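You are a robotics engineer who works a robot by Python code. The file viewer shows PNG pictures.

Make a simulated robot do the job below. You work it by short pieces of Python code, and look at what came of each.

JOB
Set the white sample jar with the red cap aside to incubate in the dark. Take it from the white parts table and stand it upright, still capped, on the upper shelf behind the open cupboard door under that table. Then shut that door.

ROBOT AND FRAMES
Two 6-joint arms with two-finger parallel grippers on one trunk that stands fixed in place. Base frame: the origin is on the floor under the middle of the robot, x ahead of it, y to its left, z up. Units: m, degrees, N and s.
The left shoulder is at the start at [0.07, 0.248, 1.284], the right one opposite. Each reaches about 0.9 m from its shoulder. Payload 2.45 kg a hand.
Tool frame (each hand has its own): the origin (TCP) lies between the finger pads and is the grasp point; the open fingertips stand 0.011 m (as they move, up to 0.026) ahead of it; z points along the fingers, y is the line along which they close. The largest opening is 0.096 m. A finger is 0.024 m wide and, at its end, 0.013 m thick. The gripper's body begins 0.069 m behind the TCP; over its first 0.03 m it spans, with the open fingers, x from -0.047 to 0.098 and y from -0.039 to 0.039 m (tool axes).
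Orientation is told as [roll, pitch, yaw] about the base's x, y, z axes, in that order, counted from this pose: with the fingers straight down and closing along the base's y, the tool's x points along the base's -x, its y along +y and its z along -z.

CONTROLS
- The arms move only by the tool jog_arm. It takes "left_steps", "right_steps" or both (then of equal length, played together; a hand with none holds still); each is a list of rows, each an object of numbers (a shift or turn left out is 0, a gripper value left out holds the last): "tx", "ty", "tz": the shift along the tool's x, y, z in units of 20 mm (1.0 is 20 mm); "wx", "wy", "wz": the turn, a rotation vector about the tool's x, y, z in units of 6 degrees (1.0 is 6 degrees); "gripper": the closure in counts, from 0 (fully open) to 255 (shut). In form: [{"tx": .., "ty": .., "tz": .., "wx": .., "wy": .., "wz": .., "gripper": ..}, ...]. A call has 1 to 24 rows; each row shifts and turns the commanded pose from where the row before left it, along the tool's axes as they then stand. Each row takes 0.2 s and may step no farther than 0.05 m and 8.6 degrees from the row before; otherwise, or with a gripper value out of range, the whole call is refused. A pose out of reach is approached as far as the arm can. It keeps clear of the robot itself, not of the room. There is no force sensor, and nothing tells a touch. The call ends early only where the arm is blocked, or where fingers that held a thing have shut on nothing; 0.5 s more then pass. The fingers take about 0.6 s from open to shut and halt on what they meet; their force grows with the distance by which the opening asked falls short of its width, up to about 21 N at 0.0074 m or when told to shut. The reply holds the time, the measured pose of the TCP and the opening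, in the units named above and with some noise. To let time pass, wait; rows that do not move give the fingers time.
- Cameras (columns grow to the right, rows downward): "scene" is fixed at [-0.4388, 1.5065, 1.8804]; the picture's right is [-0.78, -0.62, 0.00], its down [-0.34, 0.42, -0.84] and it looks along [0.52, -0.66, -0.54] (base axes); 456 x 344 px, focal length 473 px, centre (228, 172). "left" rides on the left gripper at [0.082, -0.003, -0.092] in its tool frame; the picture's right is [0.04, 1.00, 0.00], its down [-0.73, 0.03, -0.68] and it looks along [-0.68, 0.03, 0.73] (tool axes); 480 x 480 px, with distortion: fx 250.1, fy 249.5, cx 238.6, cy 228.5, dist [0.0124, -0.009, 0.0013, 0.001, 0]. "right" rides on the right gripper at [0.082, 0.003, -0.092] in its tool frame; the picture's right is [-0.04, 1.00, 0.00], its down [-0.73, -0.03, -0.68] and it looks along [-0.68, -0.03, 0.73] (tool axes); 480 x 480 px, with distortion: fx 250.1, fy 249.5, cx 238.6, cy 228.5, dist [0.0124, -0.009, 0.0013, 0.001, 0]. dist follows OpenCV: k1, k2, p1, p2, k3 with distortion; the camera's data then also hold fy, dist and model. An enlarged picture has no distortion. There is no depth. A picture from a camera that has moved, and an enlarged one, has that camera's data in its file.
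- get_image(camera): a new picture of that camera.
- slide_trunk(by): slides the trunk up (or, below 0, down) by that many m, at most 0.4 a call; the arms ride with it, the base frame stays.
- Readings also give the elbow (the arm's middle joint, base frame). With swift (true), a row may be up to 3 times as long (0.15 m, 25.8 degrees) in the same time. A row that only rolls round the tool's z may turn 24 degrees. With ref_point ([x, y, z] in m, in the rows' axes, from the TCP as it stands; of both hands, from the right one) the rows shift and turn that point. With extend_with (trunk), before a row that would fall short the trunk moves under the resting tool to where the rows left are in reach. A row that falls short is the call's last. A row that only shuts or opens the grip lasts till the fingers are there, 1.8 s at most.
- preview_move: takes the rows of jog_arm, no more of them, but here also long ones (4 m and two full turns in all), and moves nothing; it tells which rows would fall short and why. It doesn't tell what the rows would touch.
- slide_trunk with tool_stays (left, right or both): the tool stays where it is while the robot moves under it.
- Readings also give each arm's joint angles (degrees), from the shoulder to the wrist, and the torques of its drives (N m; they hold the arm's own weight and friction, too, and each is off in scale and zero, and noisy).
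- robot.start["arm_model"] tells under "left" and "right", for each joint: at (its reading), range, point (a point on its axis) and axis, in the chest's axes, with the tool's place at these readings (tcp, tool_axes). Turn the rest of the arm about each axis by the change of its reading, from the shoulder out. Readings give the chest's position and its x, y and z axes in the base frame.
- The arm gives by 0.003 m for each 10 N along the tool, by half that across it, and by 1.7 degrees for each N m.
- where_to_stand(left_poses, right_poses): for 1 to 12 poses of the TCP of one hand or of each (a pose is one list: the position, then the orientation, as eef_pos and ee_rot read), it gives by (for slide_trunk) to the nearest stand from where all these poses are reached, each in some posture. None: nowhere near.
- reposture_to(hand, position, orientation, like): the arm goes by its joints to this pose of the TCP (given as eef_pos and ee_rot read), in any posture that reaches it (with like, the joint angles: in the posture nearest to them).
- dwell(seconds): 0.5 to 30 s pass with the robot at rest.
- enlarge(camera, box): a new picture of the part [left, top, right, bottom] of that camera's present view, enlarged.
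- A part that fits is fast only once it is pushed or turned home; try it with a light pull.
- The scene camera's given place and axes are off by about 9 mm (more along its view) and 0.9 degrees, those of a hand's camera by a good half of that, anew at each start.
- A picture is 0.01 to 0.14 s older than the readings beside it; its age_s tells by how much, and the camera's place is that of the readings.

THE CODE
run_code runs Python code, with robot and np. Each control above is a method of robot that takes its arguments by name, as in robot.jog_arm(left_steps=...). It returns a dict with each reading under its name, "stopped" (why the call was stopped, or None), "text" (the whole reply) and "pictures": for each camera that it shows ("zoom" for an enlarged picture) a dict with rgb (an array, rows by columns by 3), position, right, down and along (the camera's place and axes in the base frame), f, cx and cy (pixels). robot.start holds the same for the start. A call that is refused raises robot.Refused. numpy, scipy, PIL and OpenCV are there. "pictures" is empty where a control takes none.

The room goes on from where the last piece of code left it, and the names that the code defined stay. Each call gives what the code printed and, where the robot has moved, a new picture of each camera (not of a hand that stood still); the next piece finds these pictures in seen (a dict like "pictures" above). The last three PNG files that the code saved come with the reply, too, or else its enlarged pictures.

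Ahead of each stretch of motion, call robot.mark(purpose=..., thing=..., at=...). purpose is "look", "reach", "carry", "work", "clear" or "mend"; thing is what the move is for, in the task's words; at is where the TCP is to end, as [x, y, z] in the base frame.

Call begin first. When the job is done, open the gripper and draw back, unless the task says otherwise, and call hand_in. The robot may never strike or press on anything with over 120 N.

Request:
begin()

```text
The code runs in /workdir/runs/start0.
time: 0.0
left_eef_pos: [0.4447, 0.4696, 1.2392]
left_ee_rot: [0.1, 0.3, 0.0]
left_width: 0.0961
left_joint angles: [170.3, 44.5, 0.0, 107.1, -48.1, -68.5, 12.8]
left_joint torques: [11.35, -12.04, 0.68, -5.13, -0.04, -0.19, -0.11]
left_elbow: [0.1458, 0.5134, 1.5451]
right_eef_pos: [0.5633, -0.2477, 1.1894]
right_ee_rot: [0.0, 0.0, 0.0]
right_width: 0.0959
right_joint angles: [146.3, 0.1, 0.0, 97.4, 0.0, -48.6, 0.0]
right_joint torques: [18.29, -0.57, 1.59, -4.72, 0.18, 0.15, -0.14]
right_elbow: [0.3042, -0.2491, 1.5762]
trunk travel left (down, up): [-0.768, 0.072]
chest position: [0.0045, 0.0012, 1.2836]
chest axes: [[1.0, 0.0, -0.0033], [0.0, 1.0, -0.0012], [0.0033, 0.0012, 1.0]]
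at 0 s; pictures: scene, right, left
```

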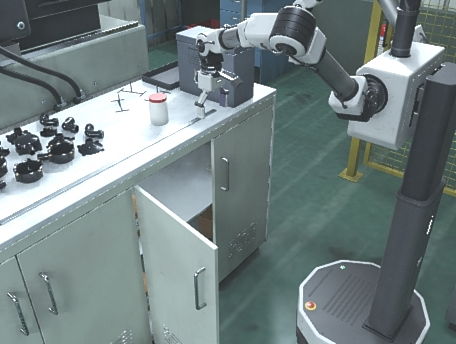

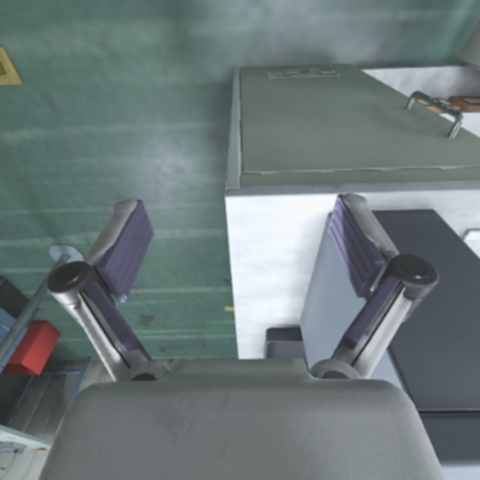

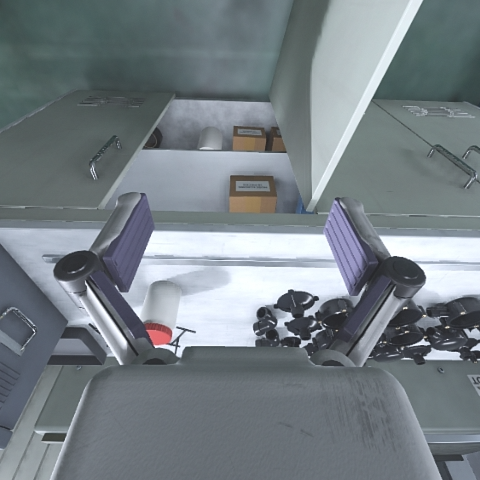

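```python
import json
from PIL import Image
S=robot.start
print(S.keys())
print(json.dumps(S['arm_model'],default=lambda o:np.array(o).tolist()))
for k,p in S['pictures'].items():
    print(k,{a:b for a,b in p.items() if a!='rgb'})
z1=robot.enlarge(camera='scene',box=[110,60,260,180])
z2=robot.enlarge(camera='scene',box=[100,130,300,344])
z3=robot.enlarge(camera='left',box=[90,70,350,330])
for z in (z1,z2,z3): print({a:b for a,b in z['pictures']['zoom'].items() if a!='rgb'}, z['pictures']['zoom']['rgb'].shape)
```

```text
dict_keys(['stopped', 'text', 'time', 'left_eef_pos', 'left_ee_rot', 'left_width', 'left_joint angles', 'left_joint torques', 'left_elbow', 'right_eef_pos', 'right_ee_rot', 'right_width', 'right_joint angles', 'right_joint torques', 'right_elbow', 'trunk travel left (down, up)', 'chest position', 'chest axes', 'pictures', 'arm_model'])
{"left": {"at": [170.26, 44.52, 0.0, 107.07, -48.06, -68.46, 12.81], "range": [[-66.0, 170.0], [-23.0, 147.0], [0.0, 0.0], [2.0, 144.0], [-164.0, 164.0], [-115.0, 115.0], [-172.0, 172.0]], "point": [[0.0658, 0.1743, 0.0007], [0.0658, 0.2466, 0.0008], [0.0791, 0.3256, 0.0801], [0.1408, 0.5098, 0.2602], [0.2437, 0.5101, 0.2432], [0.4358, 0.4666, 0.1659], [0.436, 0.4668, 0.1109]], "axis": [[0.0, -1.0, -0.0012], [-0.9861, -0.0002, 0.1659], [0.0, 0.0, 0.0], [-0.1163, 0.7139, -0.6905], [-0.908, 0.2053, 0.3652], [-0.2217, -0.9751, -0.0029], [-0.0027, -0.0024, 1.0]], "slides": [false, false, false, false, false, false, false], "tcp": [0.4364, 0.4671, -0.0407], "tool_axes": [[-1.0, 0.0, -0.0027], [0.0, 1.0, 0.0024], [0.0027, 0.0024, -1.0]]}, "right": {"at": [146.25, 0.06, 0.0, 97.44, -0.03, -48.65, -0.01], "range": [[-66.0, 170.0], [-23.0, 147.0], [0.0, 0.0], [2.0, 144.0], [-164.0, 164.0], [-115.0, 115.0], [-172.0, 172.0]], "point":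 [[0.0658, -0.1775, 0.0002], [0.0658, -0.2498, 0.0002], [0.1281, -0.2501, 0.0941], [0.2993, -0.2506, 0.2962], [0.3948, -0.2505, 0.2542], [0.5545, -0.2503, 0.1154], [0.5549, -0.2502, 0.0604]], "axis": [[0.0, -1.0, -0.0012], [0.8333, 0.0007, -0.5528], [0.0, 0.0, 0.0], [0.0005, 1.0, 0.0021], [0.7547, 0.0009, -0.656], [-0.0002, -1.0, -0.0017], [0.0062, 0.0017, -1.0]], "slides": [false, false, false, false, false, false, false], "tcp": [0.5558, -0.25, -0.0912], "tool_axes": [[-1.0, 0.0, -0.0062], [0.0, 1.0, 0.0017], [0.0062, 0.0017, -1.0]]}}
scene {'position': array([-0.4388,  1.5065,  1.8804]), 'right': array([-0.7829, -0.6222,  0.    ]), 'down': array([-0.3371,  0.4241, -0.8405]), 'along': array([ 0.523 , -0.658 , -0.5417]), 'f': 472.6, 'cx': 228.0, 'cy': 172.0, 'age_s': 0.072}
right {'position': array([ 0.4811, -0.2437,  1.2822]), 'right': array([ 4.020e-02,  9.992e-01, -6.000e-04]), 'down': array([ 0.7345, -0.0292,  0.6781]), 'along': array([ 0.6775, -0.0277, -0.735 ]), 'f': 250.1, 'cx': 238.6, 'cy': 228.5, 'fy': 249.5, 'dist': array([ 0.0124, -0.009 ,  0.0013,  0.001 ,  0.    ]), 'model': 'radial', 'age_s': 0.042}
left {'position': array([0.3629, 0.4682, 1.3295]), 'right': array([-0.0397,  0.9992, -0.0011]), 'down': array([0.736 , 0.03  , 0.6763]), 'along': array([ 0.6758,  0.0261, -0.7367]), 'f': 250.1, 'cx': 238.6, 'cy': 228.5, 'fy': 249.5, 'dist': array([ 0.0124, -0.009 ,  0.0013,  0.001 ,  0.    ]), 'model': 'radial', 'age_s': 0.045}
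{'position': array([-0.4388,  1.5065,  1.8804]), 'right': array([-0.7829, -0.6222,  0.    ]), 'down': array([-0.3371,  0.4241, -0.8405]), 'along': array([ 0.523 , -0.658 , -0.5417]), 'f': 1354.7, 'cx': 351.3, 'cy': 321.1, 'age_s': 0.072} (344, 456, 3)
{'position': array([-0.4388,  1.5065,  1.8804]), 'right': array([-0.7829, -0.6222,  0.    ]), 'down': array([-0.3371,  0.4241, -0.8405]), 'along': array([ 0.523 , -0.658 , -0.5417]), 'f': 759.6, 'cx': 273.0, 'cy': 67.5, 'age_s': 0.072} (344, 456, 3)
{'position': array([0.3629, 0.4682, 1.3295]), 'right': array([-0.0397,  0.9992, -0.0011]), 'down': array([0.736 , 0.03  , 0.6763]), 'along': array([ 0.6758,  0.0261, -0.7367]), 'f': 461.3, 'cx': 274.5, 'cy': 292.9, 'age_s': 0.045} (480, 480, 3)
at 0 s; pictures: 002_zoom.png, 003_zoom.png, 004_zoom.png
```

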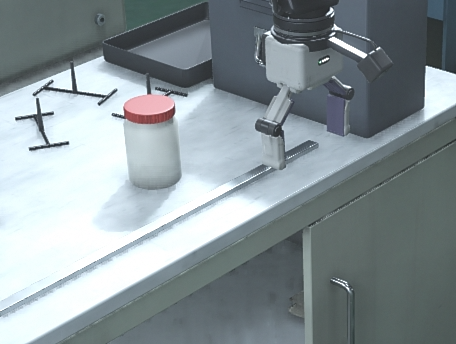

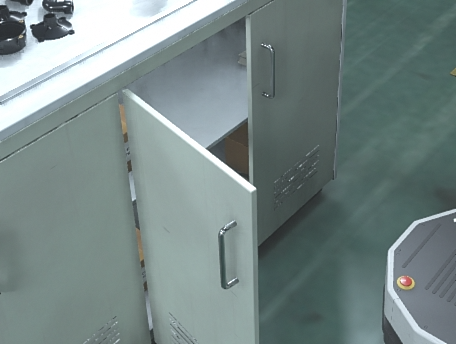

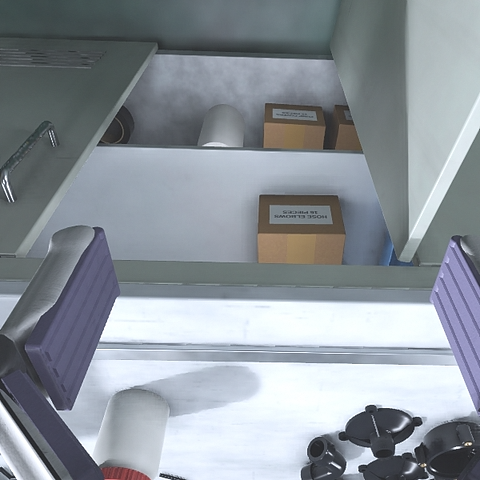

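```python
import cv2
def ray(p,u,v):
    if 'dist' in p and p.get('dist') is not None:
        K=np.array([[p['f'],0,p['cx']],[0,p['fy'],p['cy']],[0,0,1.]])
        x,y=cv2.undistortPoints(np.array([[[u,v]]],float),K,np.array(p['dist']))[0,0]
    else:
        x=(u-p['cx'])/p['f'];y=(v-p['cy'])/p.get('fy',p['f'])
    d=x*np.array(p['right'])+y*np.array(p['down'])+np.array(p['along'])
    return np.array(p['position']),d/np.linalg.norm(d)
def tri(*obs):
    A=np.zeros((3,3));b=np.zeros(3);rs=[ray(*o) for o in obs]
    for o,d in rs:
        M=np.eye(3)-np.outer(d,d);A+=M;b+=M@o
    X=np.linalg.solve(A,b)
    return X.round(4),[round(float(np.linalg.norm(np.cross(X-o,d))),4) for o,d in rs]
def hit(p,u,v,ax,val):
    o,d=ray(p,u,v);return (o+d*(val-o[ax])/d[ax]).round(4)
def proj(p,X):
    X=np.array(X,float)-p['position'];c=np.array([X@p['right'],X@p['down'],X@p['along']])
    if 'dist' in p:
        K=np.array([[p['f'],0,p['cx']],[0,p['fy'],p['cy']],[0,0,1.]])
        return cv2.projectPoints(c.reshape(1,1,3),np.zeros(3),np.zeros(3),K,np.array(p['dist']))[0][0,0]
    return np.array([p['cx']+p['f']*c[0]/c[2],p['cy']+p['f']*c[1]/c[2]])
def zoom(cam,box):
    return robot.enlarge(camera=cam,box=box)['pictures']['zoom']
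def show(p,name,s=2,grid=True):
    im=cv2.resize(np.array(p['rgb']),None,fx=s,fy=s,interpolation=cv2.INTER_CUBIC)
    if grid:
        H,W=p['rgb'].shape[:2]
        for u in range(0,W,50):
            for v in range(0,H,50):
                x,y=int((u+.5)*s),int((v+.5)*s)
                cv2.drawMarker(im,(x,y),(255,255,0),cv2.MARKER_CROSS,5,1)
            cv2.putText(im,str(u),(int(u*s)+2,12),0,.4,(255,255,0),1)
        for v in range(50,H,50): cv2.putText(im,str(v),(2,int(v*s)-2),0,.4,(255,255,0),1)
    Image.fromarray(im).save(name)
Z1,Z2,Z3=[z['pictures']['zoom'] for z in (z1,z2,z3)]
Zj=zoom('scene',[125,80,195,133]); show(Zj,'a.png')
Lj=zoom('left',[115,265,205,355]); show(Lj,'b.png')
Ld=zoom('left',[220,0,460,240]); show(Ld,'c.png')
```

```text
at 0 s; pictures: a.png, b.png, c.png
```

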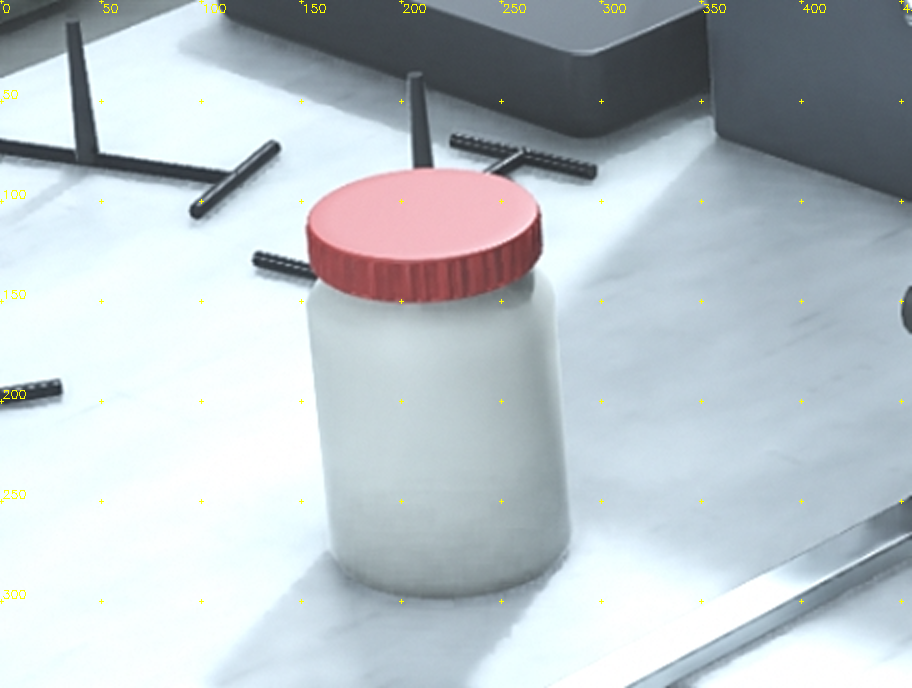

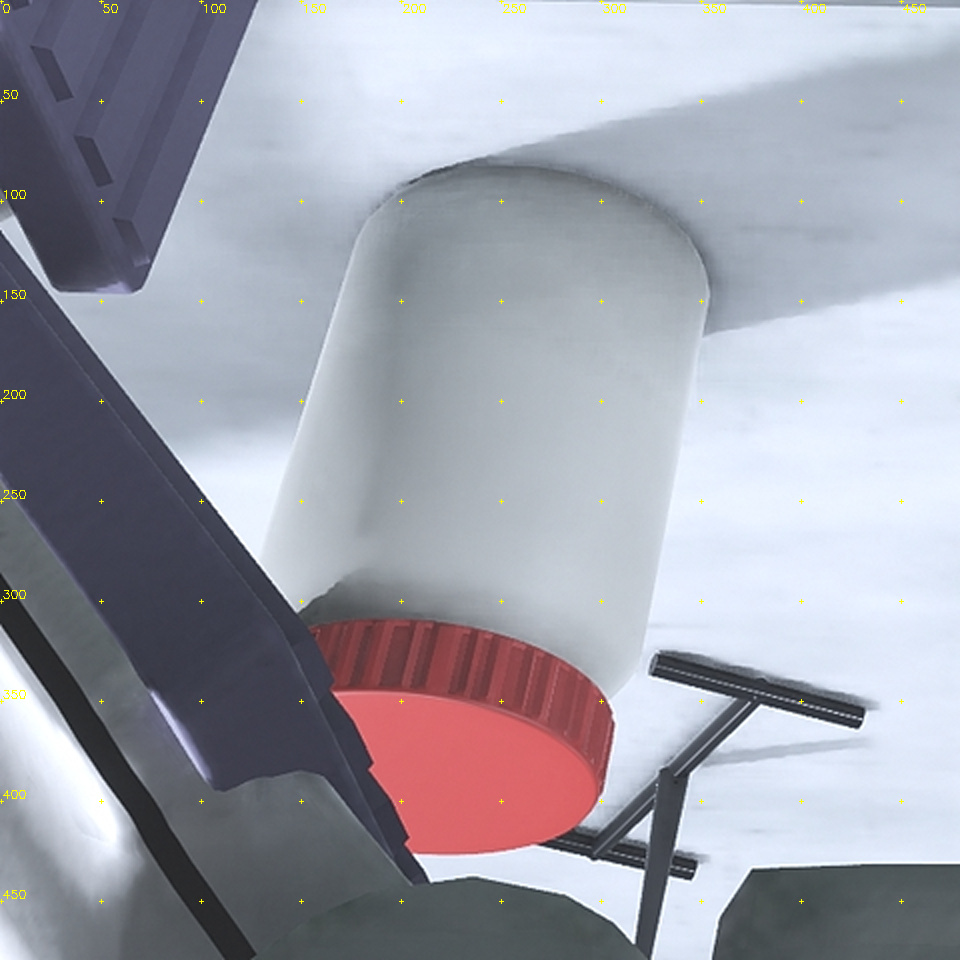

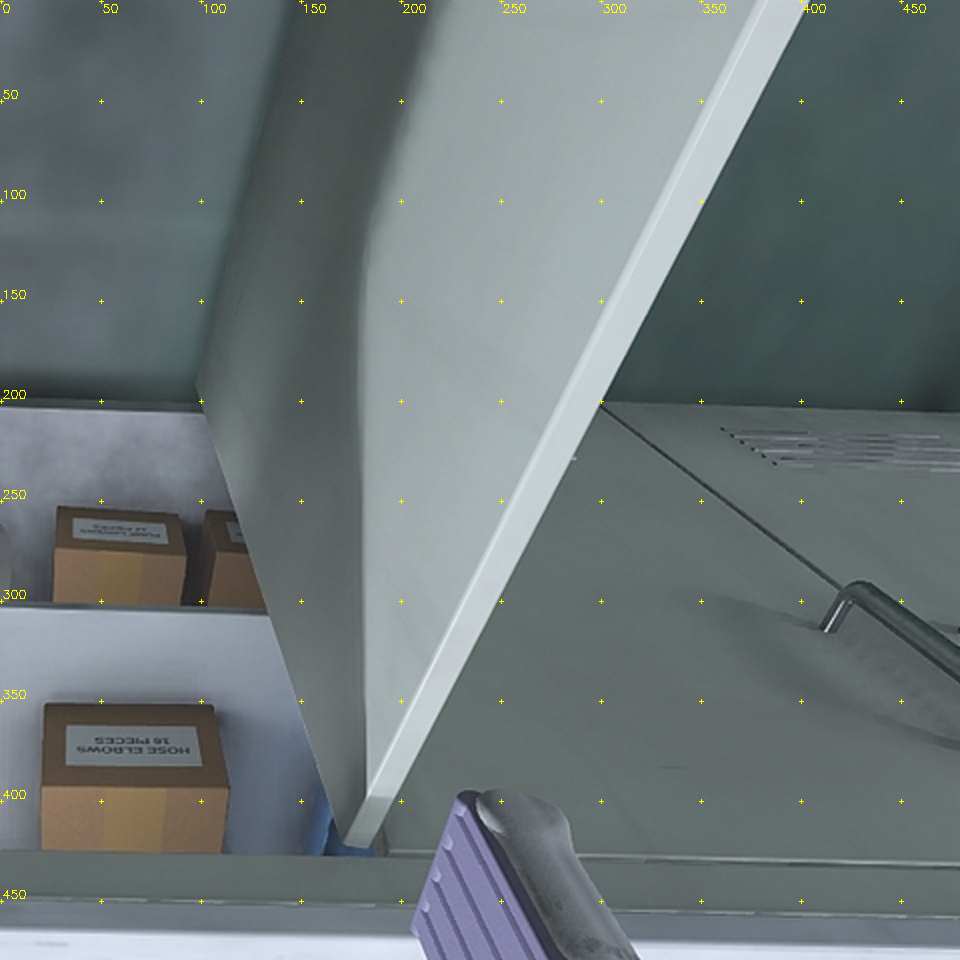

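```python
Zo=zoom('scene',[125,125,255,223]); show(Zo,'a.png')
Zd=zoom('scene',[125,180,275,293]); show(Zd,'b.png')
Lo=zoom('left',[70,70,250,250]); show(Lo,'c.png')
print('cap top',tri((Zj,212,107),(Lj,211,385)))
```

```text
cap top (array([0.8585, 0.3223, 1.115 ]), [0.003, 0.003])
at 0 s; pictures: a.png, b.png, c.png
```

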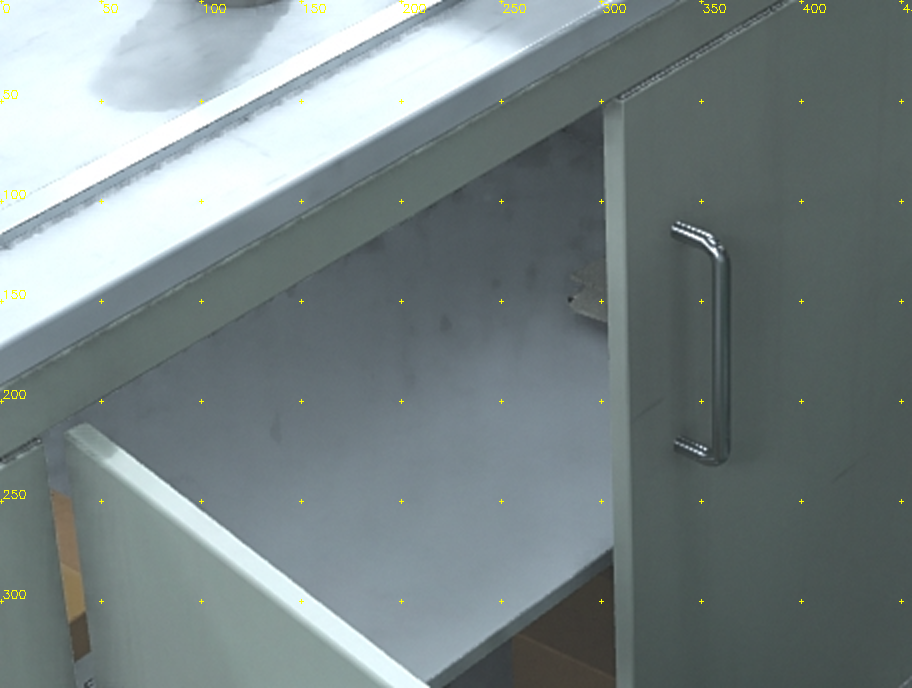

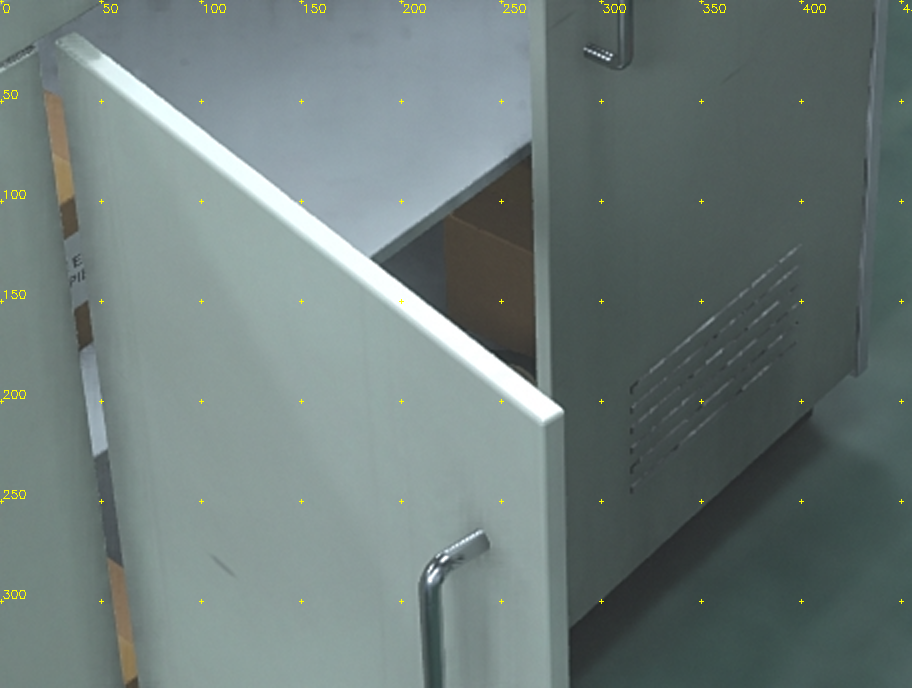

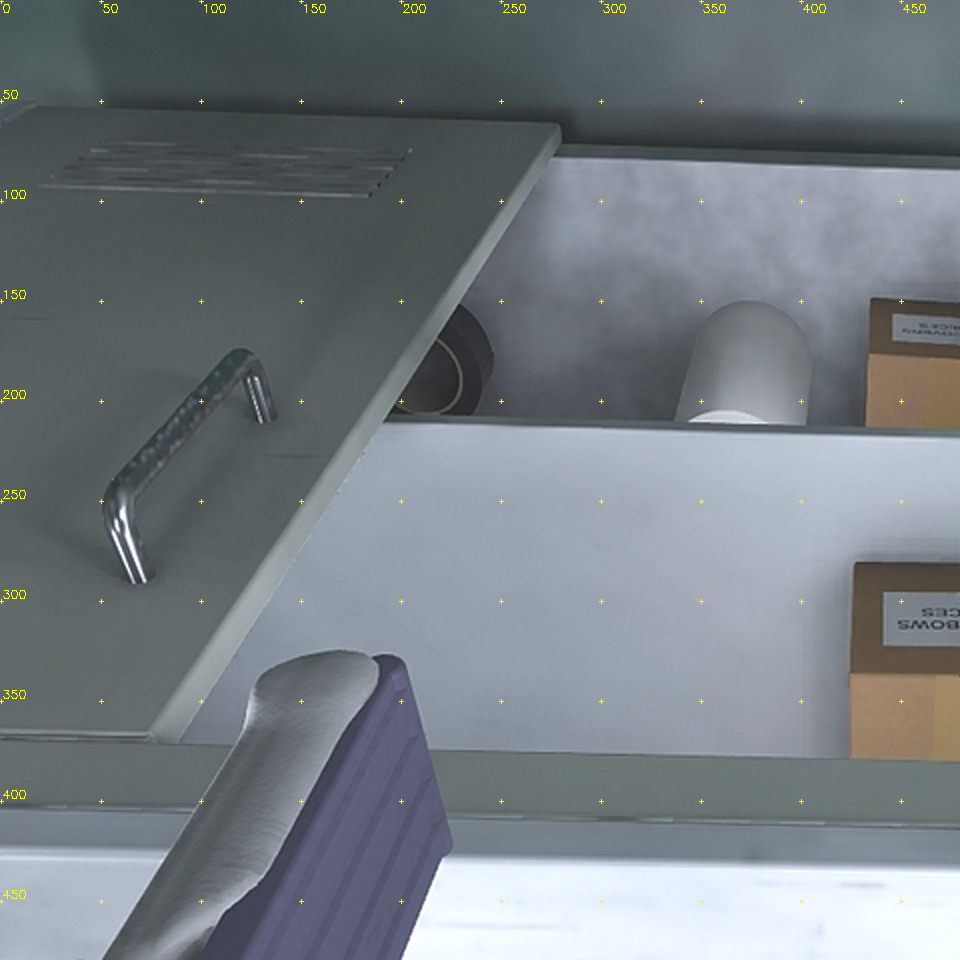

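```python
print('closed door top corner',tri((Zo,310.5,49.5),(Lo,74,367)))
print('handle top foot',tri((Zo,337,114),(Lo,70,290)))
print('handle low foot',tri((Zo,338,221.5),(Lo,133,209)))
print('open door hinge top',tri((Zo,38,214),(Ld,177,423)))
Ro=zoom('right',[340,40,480,180]); show(Ro,'a.png')
Rt=zoom('right',[200,40,480,320]); show(Rt,'b.png')
Zt=zoom('scene',[170,40,310,146]); show(Zt,'c.png')
```

```text
closed door top corner (array([0.6772, 0.2005, 0.9365]), [0.0012, 0.0012])
handle top foot (array([0.6839, 0.1458, 0.8195]), [0.0021, 0.0021])
handle low foot (array([0.6856, 0.1432, 0.6548]), [0.0017, 0.0017])
open door hinge top (array([0.6802, 0.6246, 0.9266]), [0.0012, 0.0012])
at 0 s; pictures: a.png, b.png, c.png
```

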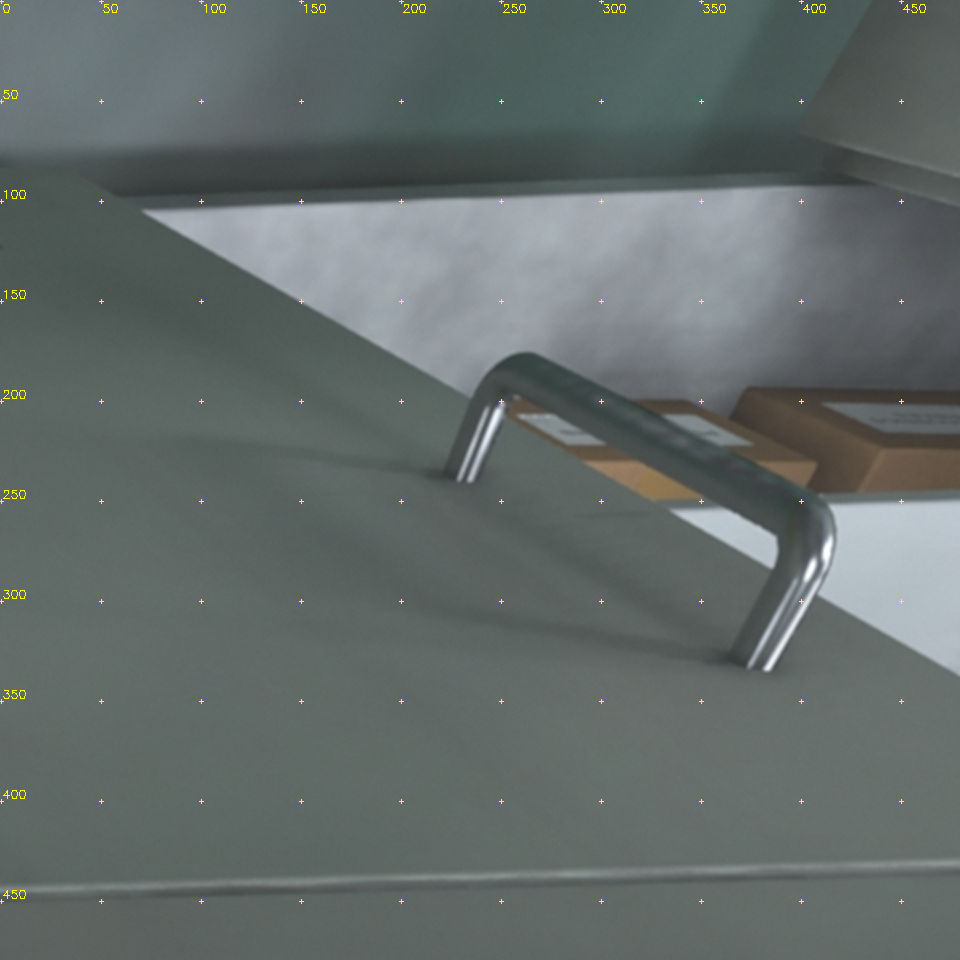

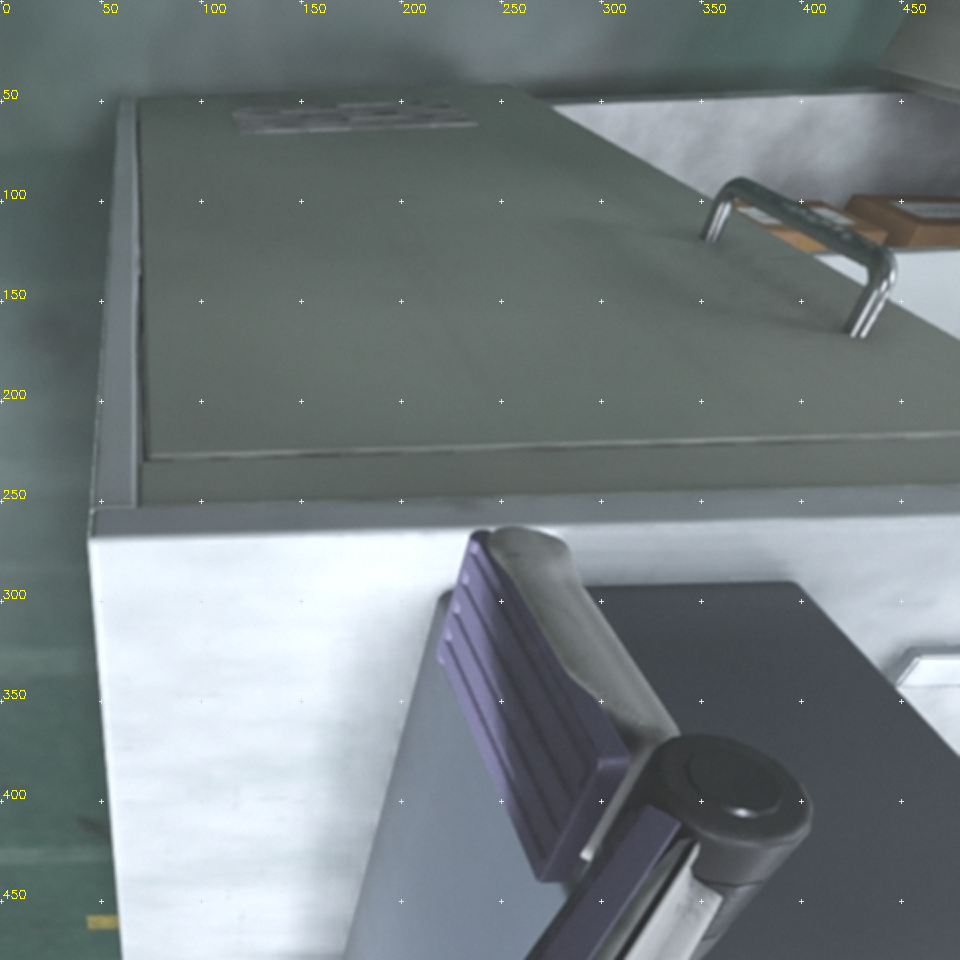

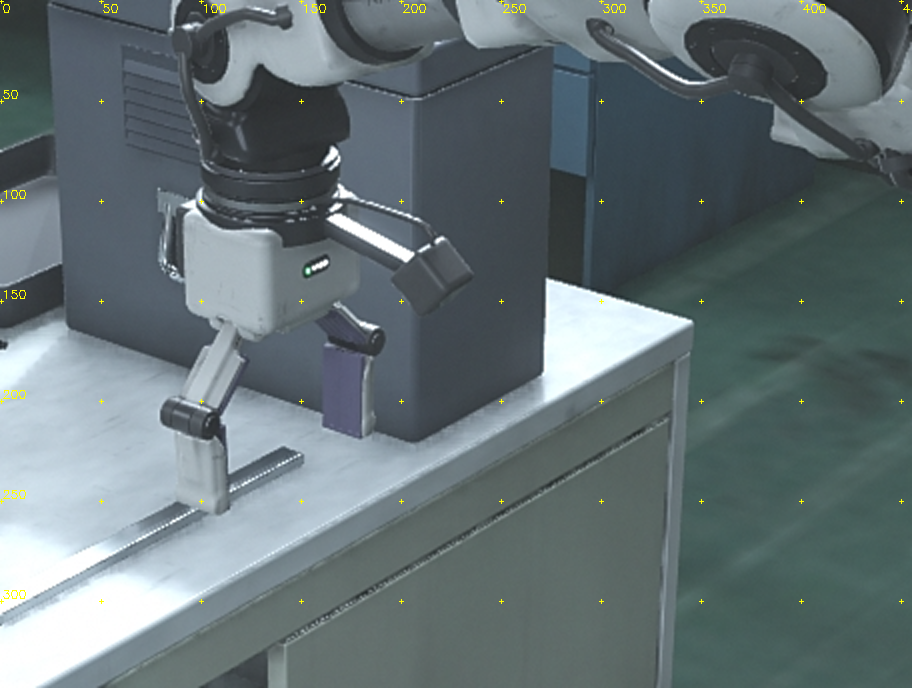

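```python
from scipy.optimize import least_squares
from scipy.spatial.transform import Rotation as Rot
def adj(p,q):
    R=Rot.from_rotvec(q[3:]).as_matrix();n=dict(p)
    n['position']=p['position']+q[:3]
    for k in('right','down','along'): n[k]=R@p[k]
    return n
pts={
'ht':[(0,Zo,337,114),(1,Lo,70,290),(2,Ro,377,332)],
'hl':[(0,Zo,338,221.5),(1,Lo,133,209),(2,Ro,231,239)],
'tc':[(0,Zt,346,160.5),(2,Rt,44,268.5)],
'dtr':[(0,Zt,334,209),(2,Rt,73,227)],
'dtl':[(0,Zo,310.5,49.5),(1,Lo,74,367)],
'dbr':[(0,Zd,426,186),(2,Rt,68,50),(1,Lo,17,52)],
'dbl':[(1,Lo,277,62),(2,Rt,256,42)],
'cap':[(0,Zj,212,107),(1,Lj,211,385)],
'b1':[(0,Zt,207,220),(2,Rt,397,290)],
'b2':[(0,Zt,271,187),(2,Rt,221,296)],
'hinge':[(0,Zo,38,214),(1,Ld,177,423)],
}
names=list(pts)
X0=np.array([tri(*[o[1:] for o in pts[n]])[0] for n in names])
tcp=np.array(S['left_eef_pos'])
known=[(tcp+[0,0.048+.0065,-0.011],Zt,101,252),(tcp+[0,-0.048,-0.011],Zt,171,215.5)]
def res(v):
    q=v[:18].reshape(3,6);X=dict(zip(names,v[18:].reshape(-1,3)));r=[]
    for n in names:
        for c,p,u,w in pts[n]:
            r+=list((proj(adj(p,q[c]),X[n])-[u,w])/1.5)
    for P,p,u,w in known: r+=list((proj(adj(p,q[0]),P)-[u,w])/3)
    for c,s in enumerate((1,.55,.55)):
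        r+=list(q[c,:3]/(.006*s))+list(q[c,3:]/(np.radians(.55)*s))
    r+=[(X['ht'][0]-X['hl'][0])/.002,(X['ht'][1]-X['hl'][1])/.002,(X['dtr'][2]-X['dtl'][2])/.002,(X['hinge'][2]-X['dtl'][2])/.002,(X['dbr'][2]-X['dbl'][2])/.003,
        (X['dtl'][0]-X['dbl'][0])/.002,(X['dtl'][1]-X['dbl'][1])/.002,(X['dtr'][0]-X['dbr'][0])/.002,(X['dtr'][1]-X['dbr'][1])/.002,(X['b1'][2]-X['tc'][2])/.002,(X['b2'][2]-X['tc'][2])/.002]
    return np.array(r)
sol=least_squares(res,np.r_[np.zeros(18),X0.ravel()])
Q=sol.x[:18].reshape(3,6);print(sol.cost,Q[:,:3].round(4),np.degrees(Q[:,3:]).round(2))
XX=dict(zip(names,sol.x[18:].reshape(-1,3)))
for n in names: print(n,XX[n].round(4))
A=lambda p,c:adj(p,Q[c])
zt=XX['tc'][2];zd=XX['dtl'][2]
print('door free top',hit(A(Zd,0),271,211,2,zd),hit(A(Zd,0),282,205.5,2,zd))
print('door hinge top',hit(A(Zo,0),33,217,2,zd),hit(A(Zo,0),43,211.5,2,zd),hit(A(Ld,1),172,423,2,zd),hit(A(Ld,1),183,423,2,zd))
print('door top edge',hit(A(Ld,1),384,0,2,zd),hit(A(Ld,1),404,0,2,zd))
print('table edge',hit(A(Lo,1),0,426,2,zt),hit(A(Lo,1),470,433,2,zt),hit(A(Ld,1),470,474,2,zt))
for z in (.5,.52,.54,.56,.58,.6):
    print(z,'shelf edge',hit(A(Zo,0),305,273.5,2,z),hit(A(Zo,0),213,341,2,z),hit(A(Lo,1),195,210,2,z),hit(A(Lo,1),478,218,2,z),hit(A(Ro,2),340,255,2,z))
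print('jar base near',hit(A(Zj,0),226,298,2,zt),hit(A(Lj,1),280,84,2,zt))
d=np.linalg.norm(XX['cap']-Zj['position']);dd=(XX['cap']-Zj['position'])@Zj['along'];print('cap d',117*dd/Zj['f'],'body',123.5*(dd+.02)/Zj['f'])
```

```text
10.234315215040008 [[ 0.0003 -0.0021 -0.0054]
 [-0.0033 -0.0015  0.0044]
 [ 0.0005 -0.0014 -0.0011]] [[-0.03 -0.03  0.01]
 [ 0.31  0.04 -0.27]
 [-0.17  0.46  0.15]]
ht [0.6839 0.1427 0.8159]
hl [0.684  0.1426 0.6533]
tc [ 0.6796 -0.2716  0.9966]
dtr [ 0.683  -0.2487  0.9258]
dtl [0.6842 0.1905 0.926 ]
dbr [ 0.6836 -0.2498  0.0727]
dbl [0.6843 0.1904 0.0741]
cap [0.8623 0.3177 1.1119]
b1 [0.7104 0.0206 0.9976]
b2 [ 0.7114 -0.1244  0.997 ]
hinge [0.6794 0.6251 0.9261]
door free top [0.2485 0.7065 0.926 ] [0.2452 0.6937 0.926 ]
door hinge top [0.6786 0.632  0.926 ] [0.6781 0.619  0.926 ] [0.6804 0.6202 0.926 ] [0.68   0.6318 0.926 ]
door top edge [0.3512 0.6777 0.926 ] [0.3508 0.6899 0.926 ]
table edge [0.6814 0.1702 0.9966] [0.678  0.4941 0.9966] [0.6778 0.8929 0.9966]
0.5 shelf edge [0.7795 0.0989 0.5   ] [0.7782 0.2882 0.5   ] [0.7554 0.1506 0.5   ] [0.7543 0.5228 0.5   ] [0.7507 0.338  0.5   ]
0.52 shelf edge [0.7618 0.1193 0.52  ] [0.7605 0.3059 0.52  ] [0.7459 0.1582 0.52  ] [0.7448 0.5215 0.52  ] [0.7438 0.323  0.52  ]
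0.54 shelf edge [0.7441 0.1398 0.54  ] [0.7428 0.3236 0.54  ] [0.7364 0.1658 0.54  ] [0.7353 0.5201 0.54  ] [0.7369 0.3081 0.54  ]
0.56 shelf edge [0.7263 0.1602 0.56  ] [0.7251 0.3413 0.56  ] [0.7269 0.1734 0.56  ] [0.7259 0.5188 0.56  ] [0.73   0.2932 0.56  ]
0.58 shelf edge [0.7086 0.1807 0.58  ] [0.7074 0.359  0.58  ] [0.7174 0.181  0.58  ] [0.7164 0.5174 0.58  ] [0.7231 0.2782 0.58  ]
0.6 shelf edge [0.6909 0.2011 0.6   ] [0.6897 0.3767 0.6   ] [0.7079 0.1885 0.6   ] [0.7069 0.5161 0.6   ] [0.7162 0.2633 0.6   ]
jar base near [0.8426 0.338  0.9966] [0.8332 0.3245 0.9966]
cap d 0.0716766648644039 body 0.07646399653266629
at 0 s; pictures: none, as the robot has not moved
```

```python
AM=S['arm_model']['left']
R0=np.diag([-1.,1,-1])
def RM(rpy): return Rot.from_euler('xyz',rpy,degrees=True).as_matrix()@R0
def RPY(R): return Rot.from_matrix(R@R0.T).as_euler('xyz',degrees=True)
def fk(q,chest):
    R=np.eye(3);t=np.zeros(3);P=[]
    for i in range(7):
        p=np.array(AM['point'][i]);a=np.array(AM['axis'][i]);P.append(R@p+t)
        if np.linalg.norm(a)<.5: continue
        Ri=Rot.from_rotvec(a/np.linalg.norm(a)*np.radians(q[i]-AM['at'][i])).as_matrix()
        t=t+R@(p-Ri@p);R=R@Ri
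    C=np.array(S['chest axes']).T
    return chest+C@(R@np.array(AM['tcp'])+t),C@R@np.array(AM['tool_axes']).T,np.array([chest+C@p for p in P])
idx=[0,1,3,4,5,6]
def ik(p,R,q0,chest):
    q0=np.array(q0,float)
    def f(v):
        q=np.zeros(7);q[idx]=v;pp,RR,_=fk(q,chest)
        return np.r_[(pp-p)*100,Rot.from_matrix(RR@R.T).as_rotvec()*20,(v-q0[idx])*1e-4]
    s=least_squares(f,q0[idx]);q=np.zeros(7);q[idx]=s.x;return q,np.linalg.norm(s.fun[:6])
ch0=np.array(S['chest position']);q0=np.array(S['left_joint angles'])
print(fk(q0,ch0)[0],RPY(fk(q0,ch0)[1]))
np.set_printoptions(suppress=True,precision=4,linewidth=160)
for a in (55,58):
  for yaw in (0,3,6,9):
    R=RM([0,-a,yaw]);print(a,yaw)
    for nm,p,dz in (('pre',np.array([.862,.318,1.066])-.11*R[:,2],0),('g',[.862,.318,1.066],0),('back',[.58,.31,1.1],0),('place',[.83,.33,.624],-.4)):
        q,e=ik(np.array(p),R,[120,8,0,60,0,15,0],ch0+[0,0,dz]);print('  ',nm,q.round(0),round(e,3),fk(q,ch0+[0,0,dz])[2][3])
zs=.555
print('carton',hit(A(Lo,1),427,281,2,zs),hit(A(Ld,1),107,353,2,zs),'thing',hit(A(Zo,0),284,152,2,zs))
print('rail',hit(A(Zt,0),151,231,2,zt),hit(A(Zt,0),139,223,2,zt))
```

```text
[0.44056948 0.46828169 1.24112673] [ 0.13005963  0.04658326 -0.04882683]
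55 0
   pre [126.  10.   0.  88. -11.  17.   1.] 0.0 [0.3888 0.3112 1.4756]
   g [107.   7.   0.  57. -42.   7.  36.] 0.0 [0.4363 0.294  1.3619]
   back [136.  18.   0. 130.  -4.  49. -15.] 0.0 [0.3414 0.3646 1.5185]
   place [106.   9.   0.  65. -22.  15.  15.] 0.0 [0.4355 0.3057 0.958 ]
55 3
   pre [126.   8.   0.  89.  -0.  18.  -5.] 0.0 [0.3903 0.2992 1.4767]
   g [107.   6.   0.  57. -14.   6.  11.] 0.0 [0.4368 0.2883 1.3627]
   back [136.  16.   0. 130.  -0.  50. -13.] 0.0 [0.3459 0.3485 1.5207]
   place [106.   8.   0.  66. -10.  15.   5.] 0.0 [0.4362 0.2997 0.9588]
55 6
   pre [126.   6.   0.  89.   9.  18. -11.] 0.0 [0.3917 0.287  1.4771]
   g [107.   5.   0.  57.  17.   6. -17.] 0.0 [0.4374 0.2825 1.3628]
   back [135.  13.   0. 130.   3.  51. -12.] 0.0 [0.3499 0.3321 1.5225]
   place [106.   7.   0.  66.   2.  15.  -4.] 0.0 [0.437  0.2935 0.9591]
55 9
   pre [126.   4.   0.  88.  19.  19. -17.] 0.0 [0.3932 0.2747 1.4768]
   g [107.   4.   0.  57.  41.   7. -39.] 0.0 [0.438  0.2766 1.3623]
   back [135.  10.   0. 130.   7.  51. -10.] 0.0 [0.3532 0.3154 1.5238]
   place [106.   6.   0.  66.  14.  15. -13.] 0.0 [0.4377 0.2872 0.9589]
58 0
   pre [125.  10.   0.  90. -10.  23.  -0.] 0.0 [0.3907 0.313  1.4717]
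   g [107.   7.   0.  59. -26.  11.  20.] 0.0 [0.4364 0.2947 1.3613]
   back [134.  18.   0. 131.  -5.  54. -15.] 0.0 [0.3465 0.3667 1.5114]
   place [106.   9.   0.  67. -18.  19.  11.] 0.0 [0.4359 0.3064 0.9555]
58 3
   pre [125.   8.   0.  91.  -1.  24.  -4.] 0.0 [0.3924 0.3002 1.4729]
   g [107.   6.   0.  59.  -9.  10.   5.] 0.0 [0.4369 0.2886 1.3621]
   back [134.  16.   0. 131.  -2.  55. -13.] 0.0 [0.3514 0.3497 1.5136]
   place [106.   8.   0.  67.  -9.  19.   4.] 0.0 [0.4367 0.3    0.9563]
58 6
   pre [125.   6.   0.  91.   7.  24.  -9.] 0.0 [0.394  0.2872 1.4733]
   g [107.   5.   0.  59.   9.  11.  -9.] 0.0 [0.4375 0.2825 1.3622]
   back [134.  13.   0. 131.   2.  56. -11.] 0.0 [0.3556 0.3324 1.5154]
   place [106.   7.   0.  67.   1.  19.  -3.] 0.0 [0.4375 0.2936 0.9567]
58 9
   pre [125.   4.   0.  91.  15.  24. -12.] 0.0 [0.3955 0.2741 1.473 ]
   g [107.   4.   0.  59.  25.  11. -23.] 0.0 [0.4382 0.2764 1.3617]
   back [134.  10.   0. 131.   6.  56.  -9.] 0.0 [0.3592 0.3148 1.5168]
   place [106.   6.   0.  67.  11.  20. -10.] 0.0 [0.4383 0.287  0.9565]
carton [0.8189 0.4571 0.555 ] [0.8172 0.6087 0.555 ] thing [ 0.9511 -0.0577  0.555 ]
rail [0.7513 0.0893 0.9966] [0.7797 0.0803 0.9966]
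at 0 s; pictures: none, as the robot has not moved
```

```python
last=S
def pose(r=None):
    r=r or last
    return np.array(r['left_eef_pos'],float),RM(r['left_ee_rot'])
def rows_from(p,R,path):
    out=[]
    for it in path:
        p2,R2=np.array(it[0],float),it[1]
        t=R.T@(p2-p)/.02;w=np.degrees(Rot.from_matrix(R.T@R2).as_rotvec())/6
        row=dict(zip(('tx','ty','tz','wx','wy','wz'),map(float,np.r_[t,w])))
        if len(it)>2 and it[2] is not None: row['gripper']=it[2]
        out.append(row);p,R=p2,R2
    return out
def stat(rows): return len(rows),max(np.linalg.norm([r['tx'],r['ty'],r['tz']])*.02 for r in rows),max(np.linalg.norm([r['wx'],r['wy'],r['wz']])*6 for r in rows)
def ease(n): 
    t=np.arange(1,n+1)/n;return .5-.5*np.cos(np.pi*t)
def line(p,R,p2,R2,n):
    w=Rot.from_matrix(R.T@R2).as_rotvec()
    return [(p+(np.array(p2)-p)*s,R@Rot.from_rotvec(w*s).as_matrix()) for s in ease(n)]
def go(rows,**k):
    global last
    last=robot.jog_arm(left_steps=rows,**k);print(last['text']);return last
Rg=RM([0,-56,4]);pg=np.array([.862,.318,1.066]);ppre=pg-.115*Rg[:,2]
qpre,_=ik(ppre,Rg,[120,8,0,60,0,15,0],ch0)
p,R=pose();off=p-fk(q0,ch0)[0]
path=[]
for s in ease(14):
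    q=q0+(qpre-q0)*s;pp,RR,P=fk(q,ch0);path.append((pp+off*(1-s),RR));print(path[-1][0],RPY(RR).round(1),q.round(0))
rows=rows_from(p,R,path);print(stat(rows));print(robot.preview_move(left_steps=rows)['text'])
q=q0
path2=line(p,R,ppre,Rg,14)
for pp,RR in path2:
    q,e=ik(pp,RR,q,ch0);print(pp,q.round(0),round(e,3))
```

```text
[0.4489 0.4673 1.2382] [-0.2 -0.5  0. ] [170.  44.   0. 107. -47. -67.  13.]
[0.4614 0.4607 1.2351] [-1.1 -2.2  0.2] [168.  43.   0. 106. -46. -64.  12.]
[0.4822 0.4502 1.2301] [-2.5 -5.   0.6] [166.  40.   0. 105. -43. -59.  11.]
[0.5106 0.4368 1.2232] [-3.9 -8.9  1.3] [162.  38.   0. 104. -39. -52.   9.]
[0.5455 0.4214 1.2146] [ -5.2 -13.8   2.2] [158.  34.   0. 102. -34. -43.   7.]
[0.5846 0.4051 1.2044] [ -6.2 -19.6   3.3] [153.  30.   0. 101. -28. -34.   5.]
[0.6251 0.3885 1.1928] [ -6.6 -25.9   4.3] [148.  26.   0.  99. -23. -24.   3.]
[0.6637 0.3723 1.1804] [ -6.4 -32.4   5.2] [143.  22.   0.  97. -17. -14.   1.]
[0.6975 0.3567 1.1678] [ -5.6 -38.8   5.6] [139.  18.   0.  95. -12.  -5.  -1.]
[0.7246 0.3423 1.1558] [ -4.4 -44.5   5.7] [135.  14.   0.  94.  -7.   4.  -3.]
[0.7444 0.3297 1.1454] [ -2.9 -49.4   5.3] [131.  11.   0.  92.  -3.  11.  -5.]
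[0.7575 0.3198 1.1372] [ -1.5 -53.    4.7] [129.   9.   0.  91.  -0.  16.  -6.]
[0.7646 0.3135 1.1321] [ -0.4 -55.2   4.2] [127.   8.   0.  91.   2.  19.  -7.]
[0.7669 0.3113 1.1303] [ -0. -56.   4.] [126.   7.   0.  91.   2.  20.  -7.]
(14, np.float64(0.0452356644474515), np.float64(6.5994235892276425))
every row is in reach
[0.4487 0.4676 1.2378] [169.  44.   0. 106. -47. -67.  12.] 0.0
[0.4607 0.4618 1.2338] [167.  42.   0. 106. -47. -63.  13.] 0.0
[0.4798 0.4523 1.2273] [165.  40.   0. 107. -46. -57.  13.] 0.0
[0.5054 0.4398 1.2187] [162.  37.   0. 107. -45. -49.  14.] 0.0
[0.5359 0.4248 1.2084] [159.  34.   0. 107. -45. -40.  16.] 0.0
[0.5699 0.4081 1.1969] [155.  30.   0. 106. -45. -30.  19.] 0.0
[0.6058 0.3905 1.1848] [150.  25.   0. 106. -48. -20.  26.] 0.0
[0.6416 0.3729 1.1726] [145.  21.   0. 104. -60. -11.  42.] 0.0
[0.6757 0.3561 1.1611] [ 140.   17.    0.  102. -114.   -6.   99.] 0.0
[0.7062 0.3411 1.1508] [ 136.   14.    0.   99. -163.   -9.  152.] 0.0
[0.7317 0.3286 1.1422] [ 132.   11.    0.   96. -174.  -14.  166.] 0.0
[0.7509 0.3192 1.1357] [ 129.    9.    0.   93. -177.  -18.  171.] 0.0
[0.7629 0.3133 1.1317] [ 127.    8.    0.   91. -178.  -20.  173.] 0.0
[0.7669 0.3113 1.1303] [ 126.    7.    0.   91. -178.  -20.  173.] 0.0
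at 0 s; pictures: scene
```

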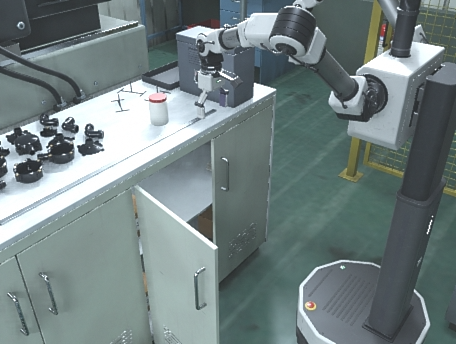

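```python
robot.mark(purpose='reach',thing='white sample jar with the red cap',at=pg.tolist())
go(rows);
```

```text
time: 4.0
left_eef_pos: [0.7658, 0.311, 1.1327]
left_ee_rot: [-0.1, -56.1, 3.9]
left_width: 0.0961
left_joint angles: [127.6, 7.4, 0.0, 92.3, 2.2, 21.2, -6.9]
left_joint torques: [23.4, -0.78, 0.48, -6.29, -0.03, 0.77, -0.09]
left_elbow: [0.386, 0.2953, 1.4895]
right_eef_pos: [0.5645, -0.248, 1.1898]
right_ee_rot: [-0.1, 0.1, 0.0]
right_width: 0.0959
right_joint angles: [146.5, 0.0, 0.0, 97.8, -0.1, -48.6, 0.0]
right_joint torques: [18.12, -0.33, 1.5, -4.9, 0.18, 0.18, -0.14]
right_elbow: [0.3024, -0.2483, 1.5809]
left joints allow a turn about the tool's z of: [160.0, -180.0]
trunk travel left (down, up): [-0.768, 0.072]
chest position: [0.0058, 0.0005, 1.2839]
chest axes: [[1.0, 0.0, -0.0043], [0.0, 1.0, -0.0003], [0.0043, 0.0003, 1.0]]
at 4 s; pictures: scene, left
```

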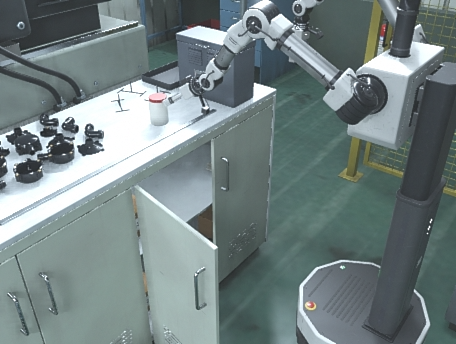

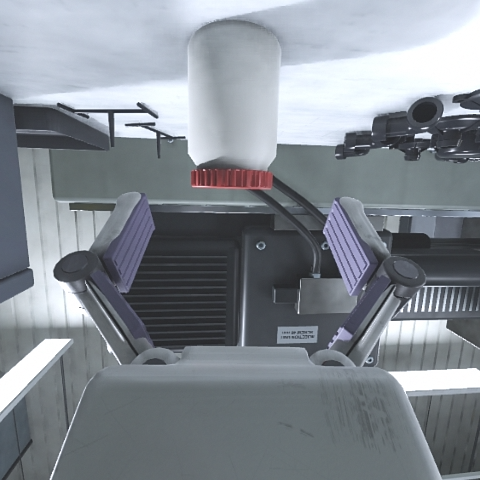

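```python
L2=zoom('left',[130,0,340,210]);show(L2,'a.png')
Z4=zoom('scene',[135,60,235,136]);show(Z4,'b.png')
L2f=seen['left'];print({a:b for a,b in L2.items() if a!='rgb'})
```

```text
{'position': array([0.6447, 0.3   , 1.1164]), 'right': array([-0.09  ,  0.9953, -0.0347]), 'down': array([-0.1556,  0.0203,  0.9876]), 'along': array([0.9838, 0.0944, 0.153 ]), 'f': 569.4, 'cx': 248.7, 'cy': 522.1, 'age_s': 0.026}
at 4 s; pictures: a.png, b.png
```

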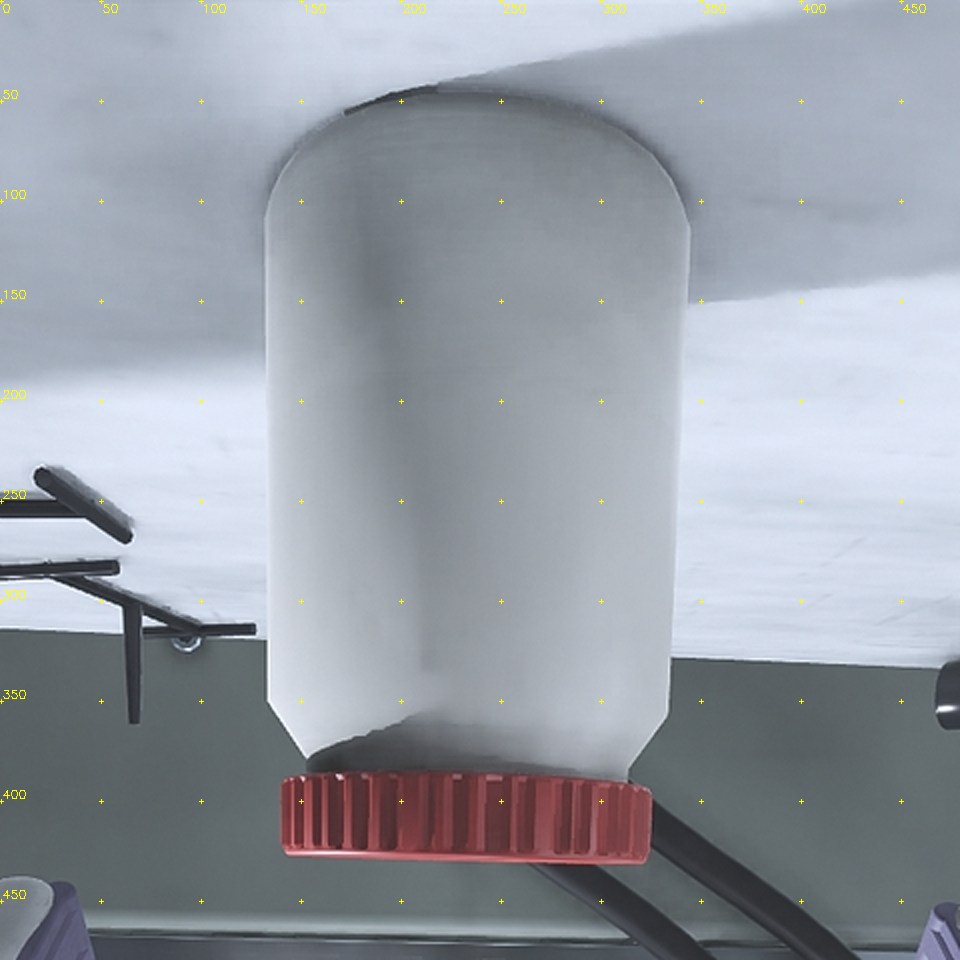

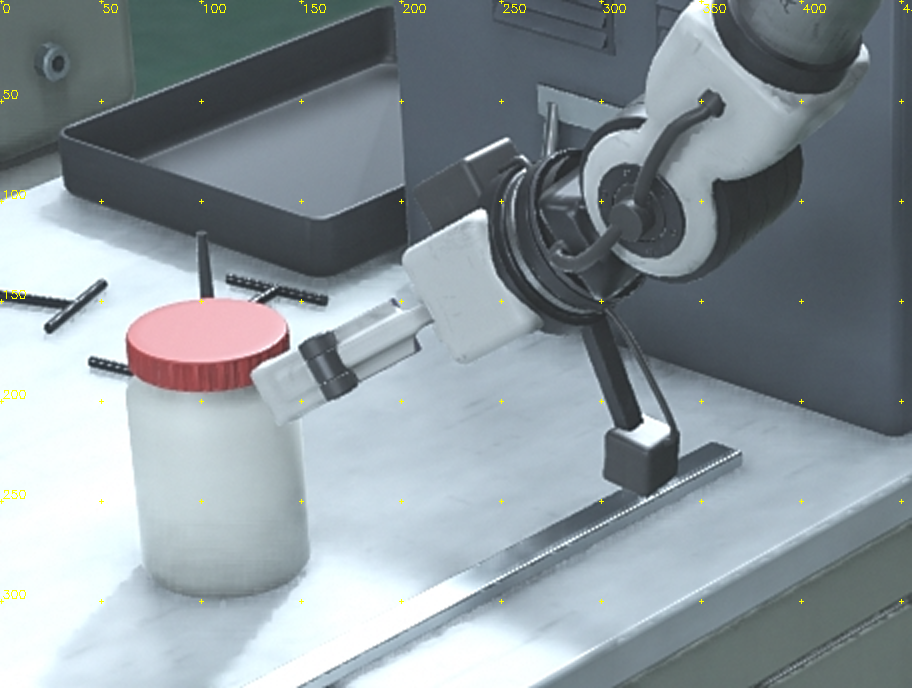

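```python
print(tri((L2,231.5,429),(A(Zj,0),212,107),(A(Lj,1),211,385)), tri((L2,231.5,429),(Lj,211,385)))
for uv in ((132,108),(344.5,116),(134,349),(333,356),(141,426),(323,431)): print(uv,hit(L2,*uv,0,.856))
print('base',hit(L2,238,43,0,.828))
p,R=pose()
for sy in(-1,1):
    print(proj(L2f,p+R@[.012,sy*.048,.011]),proj(L2f,p+R@[-.012,sy*.048,.011]))
show(L2f,'a.png')
```

```text
(array([0.8642, 0.3155, 1.1124]), [0.0033, 0.001, 0.0023]) (array([0.8657, 0.317 , 1.1118]), [0.0047, 0.0047])
(132, 108) [0.856  0.2764 1.0107]
(344.5, 116) [0.856  0.3484 1.0073]
(134, 349) [0.856  0.2774 1.0882]
(333, 356) [0.856  0.3491 1.0872]
(141, 426) [0.856  0.28   1.1149]
(323, 431) [0.856  0.3468 1.1144]
base [0.828  0.3096 1.0052]
[139.5822 186.9262] [149.5013 223.8157]
[335.536 193.522] [322.4916 228.9707]
at 4 s; pictures: a.png
```

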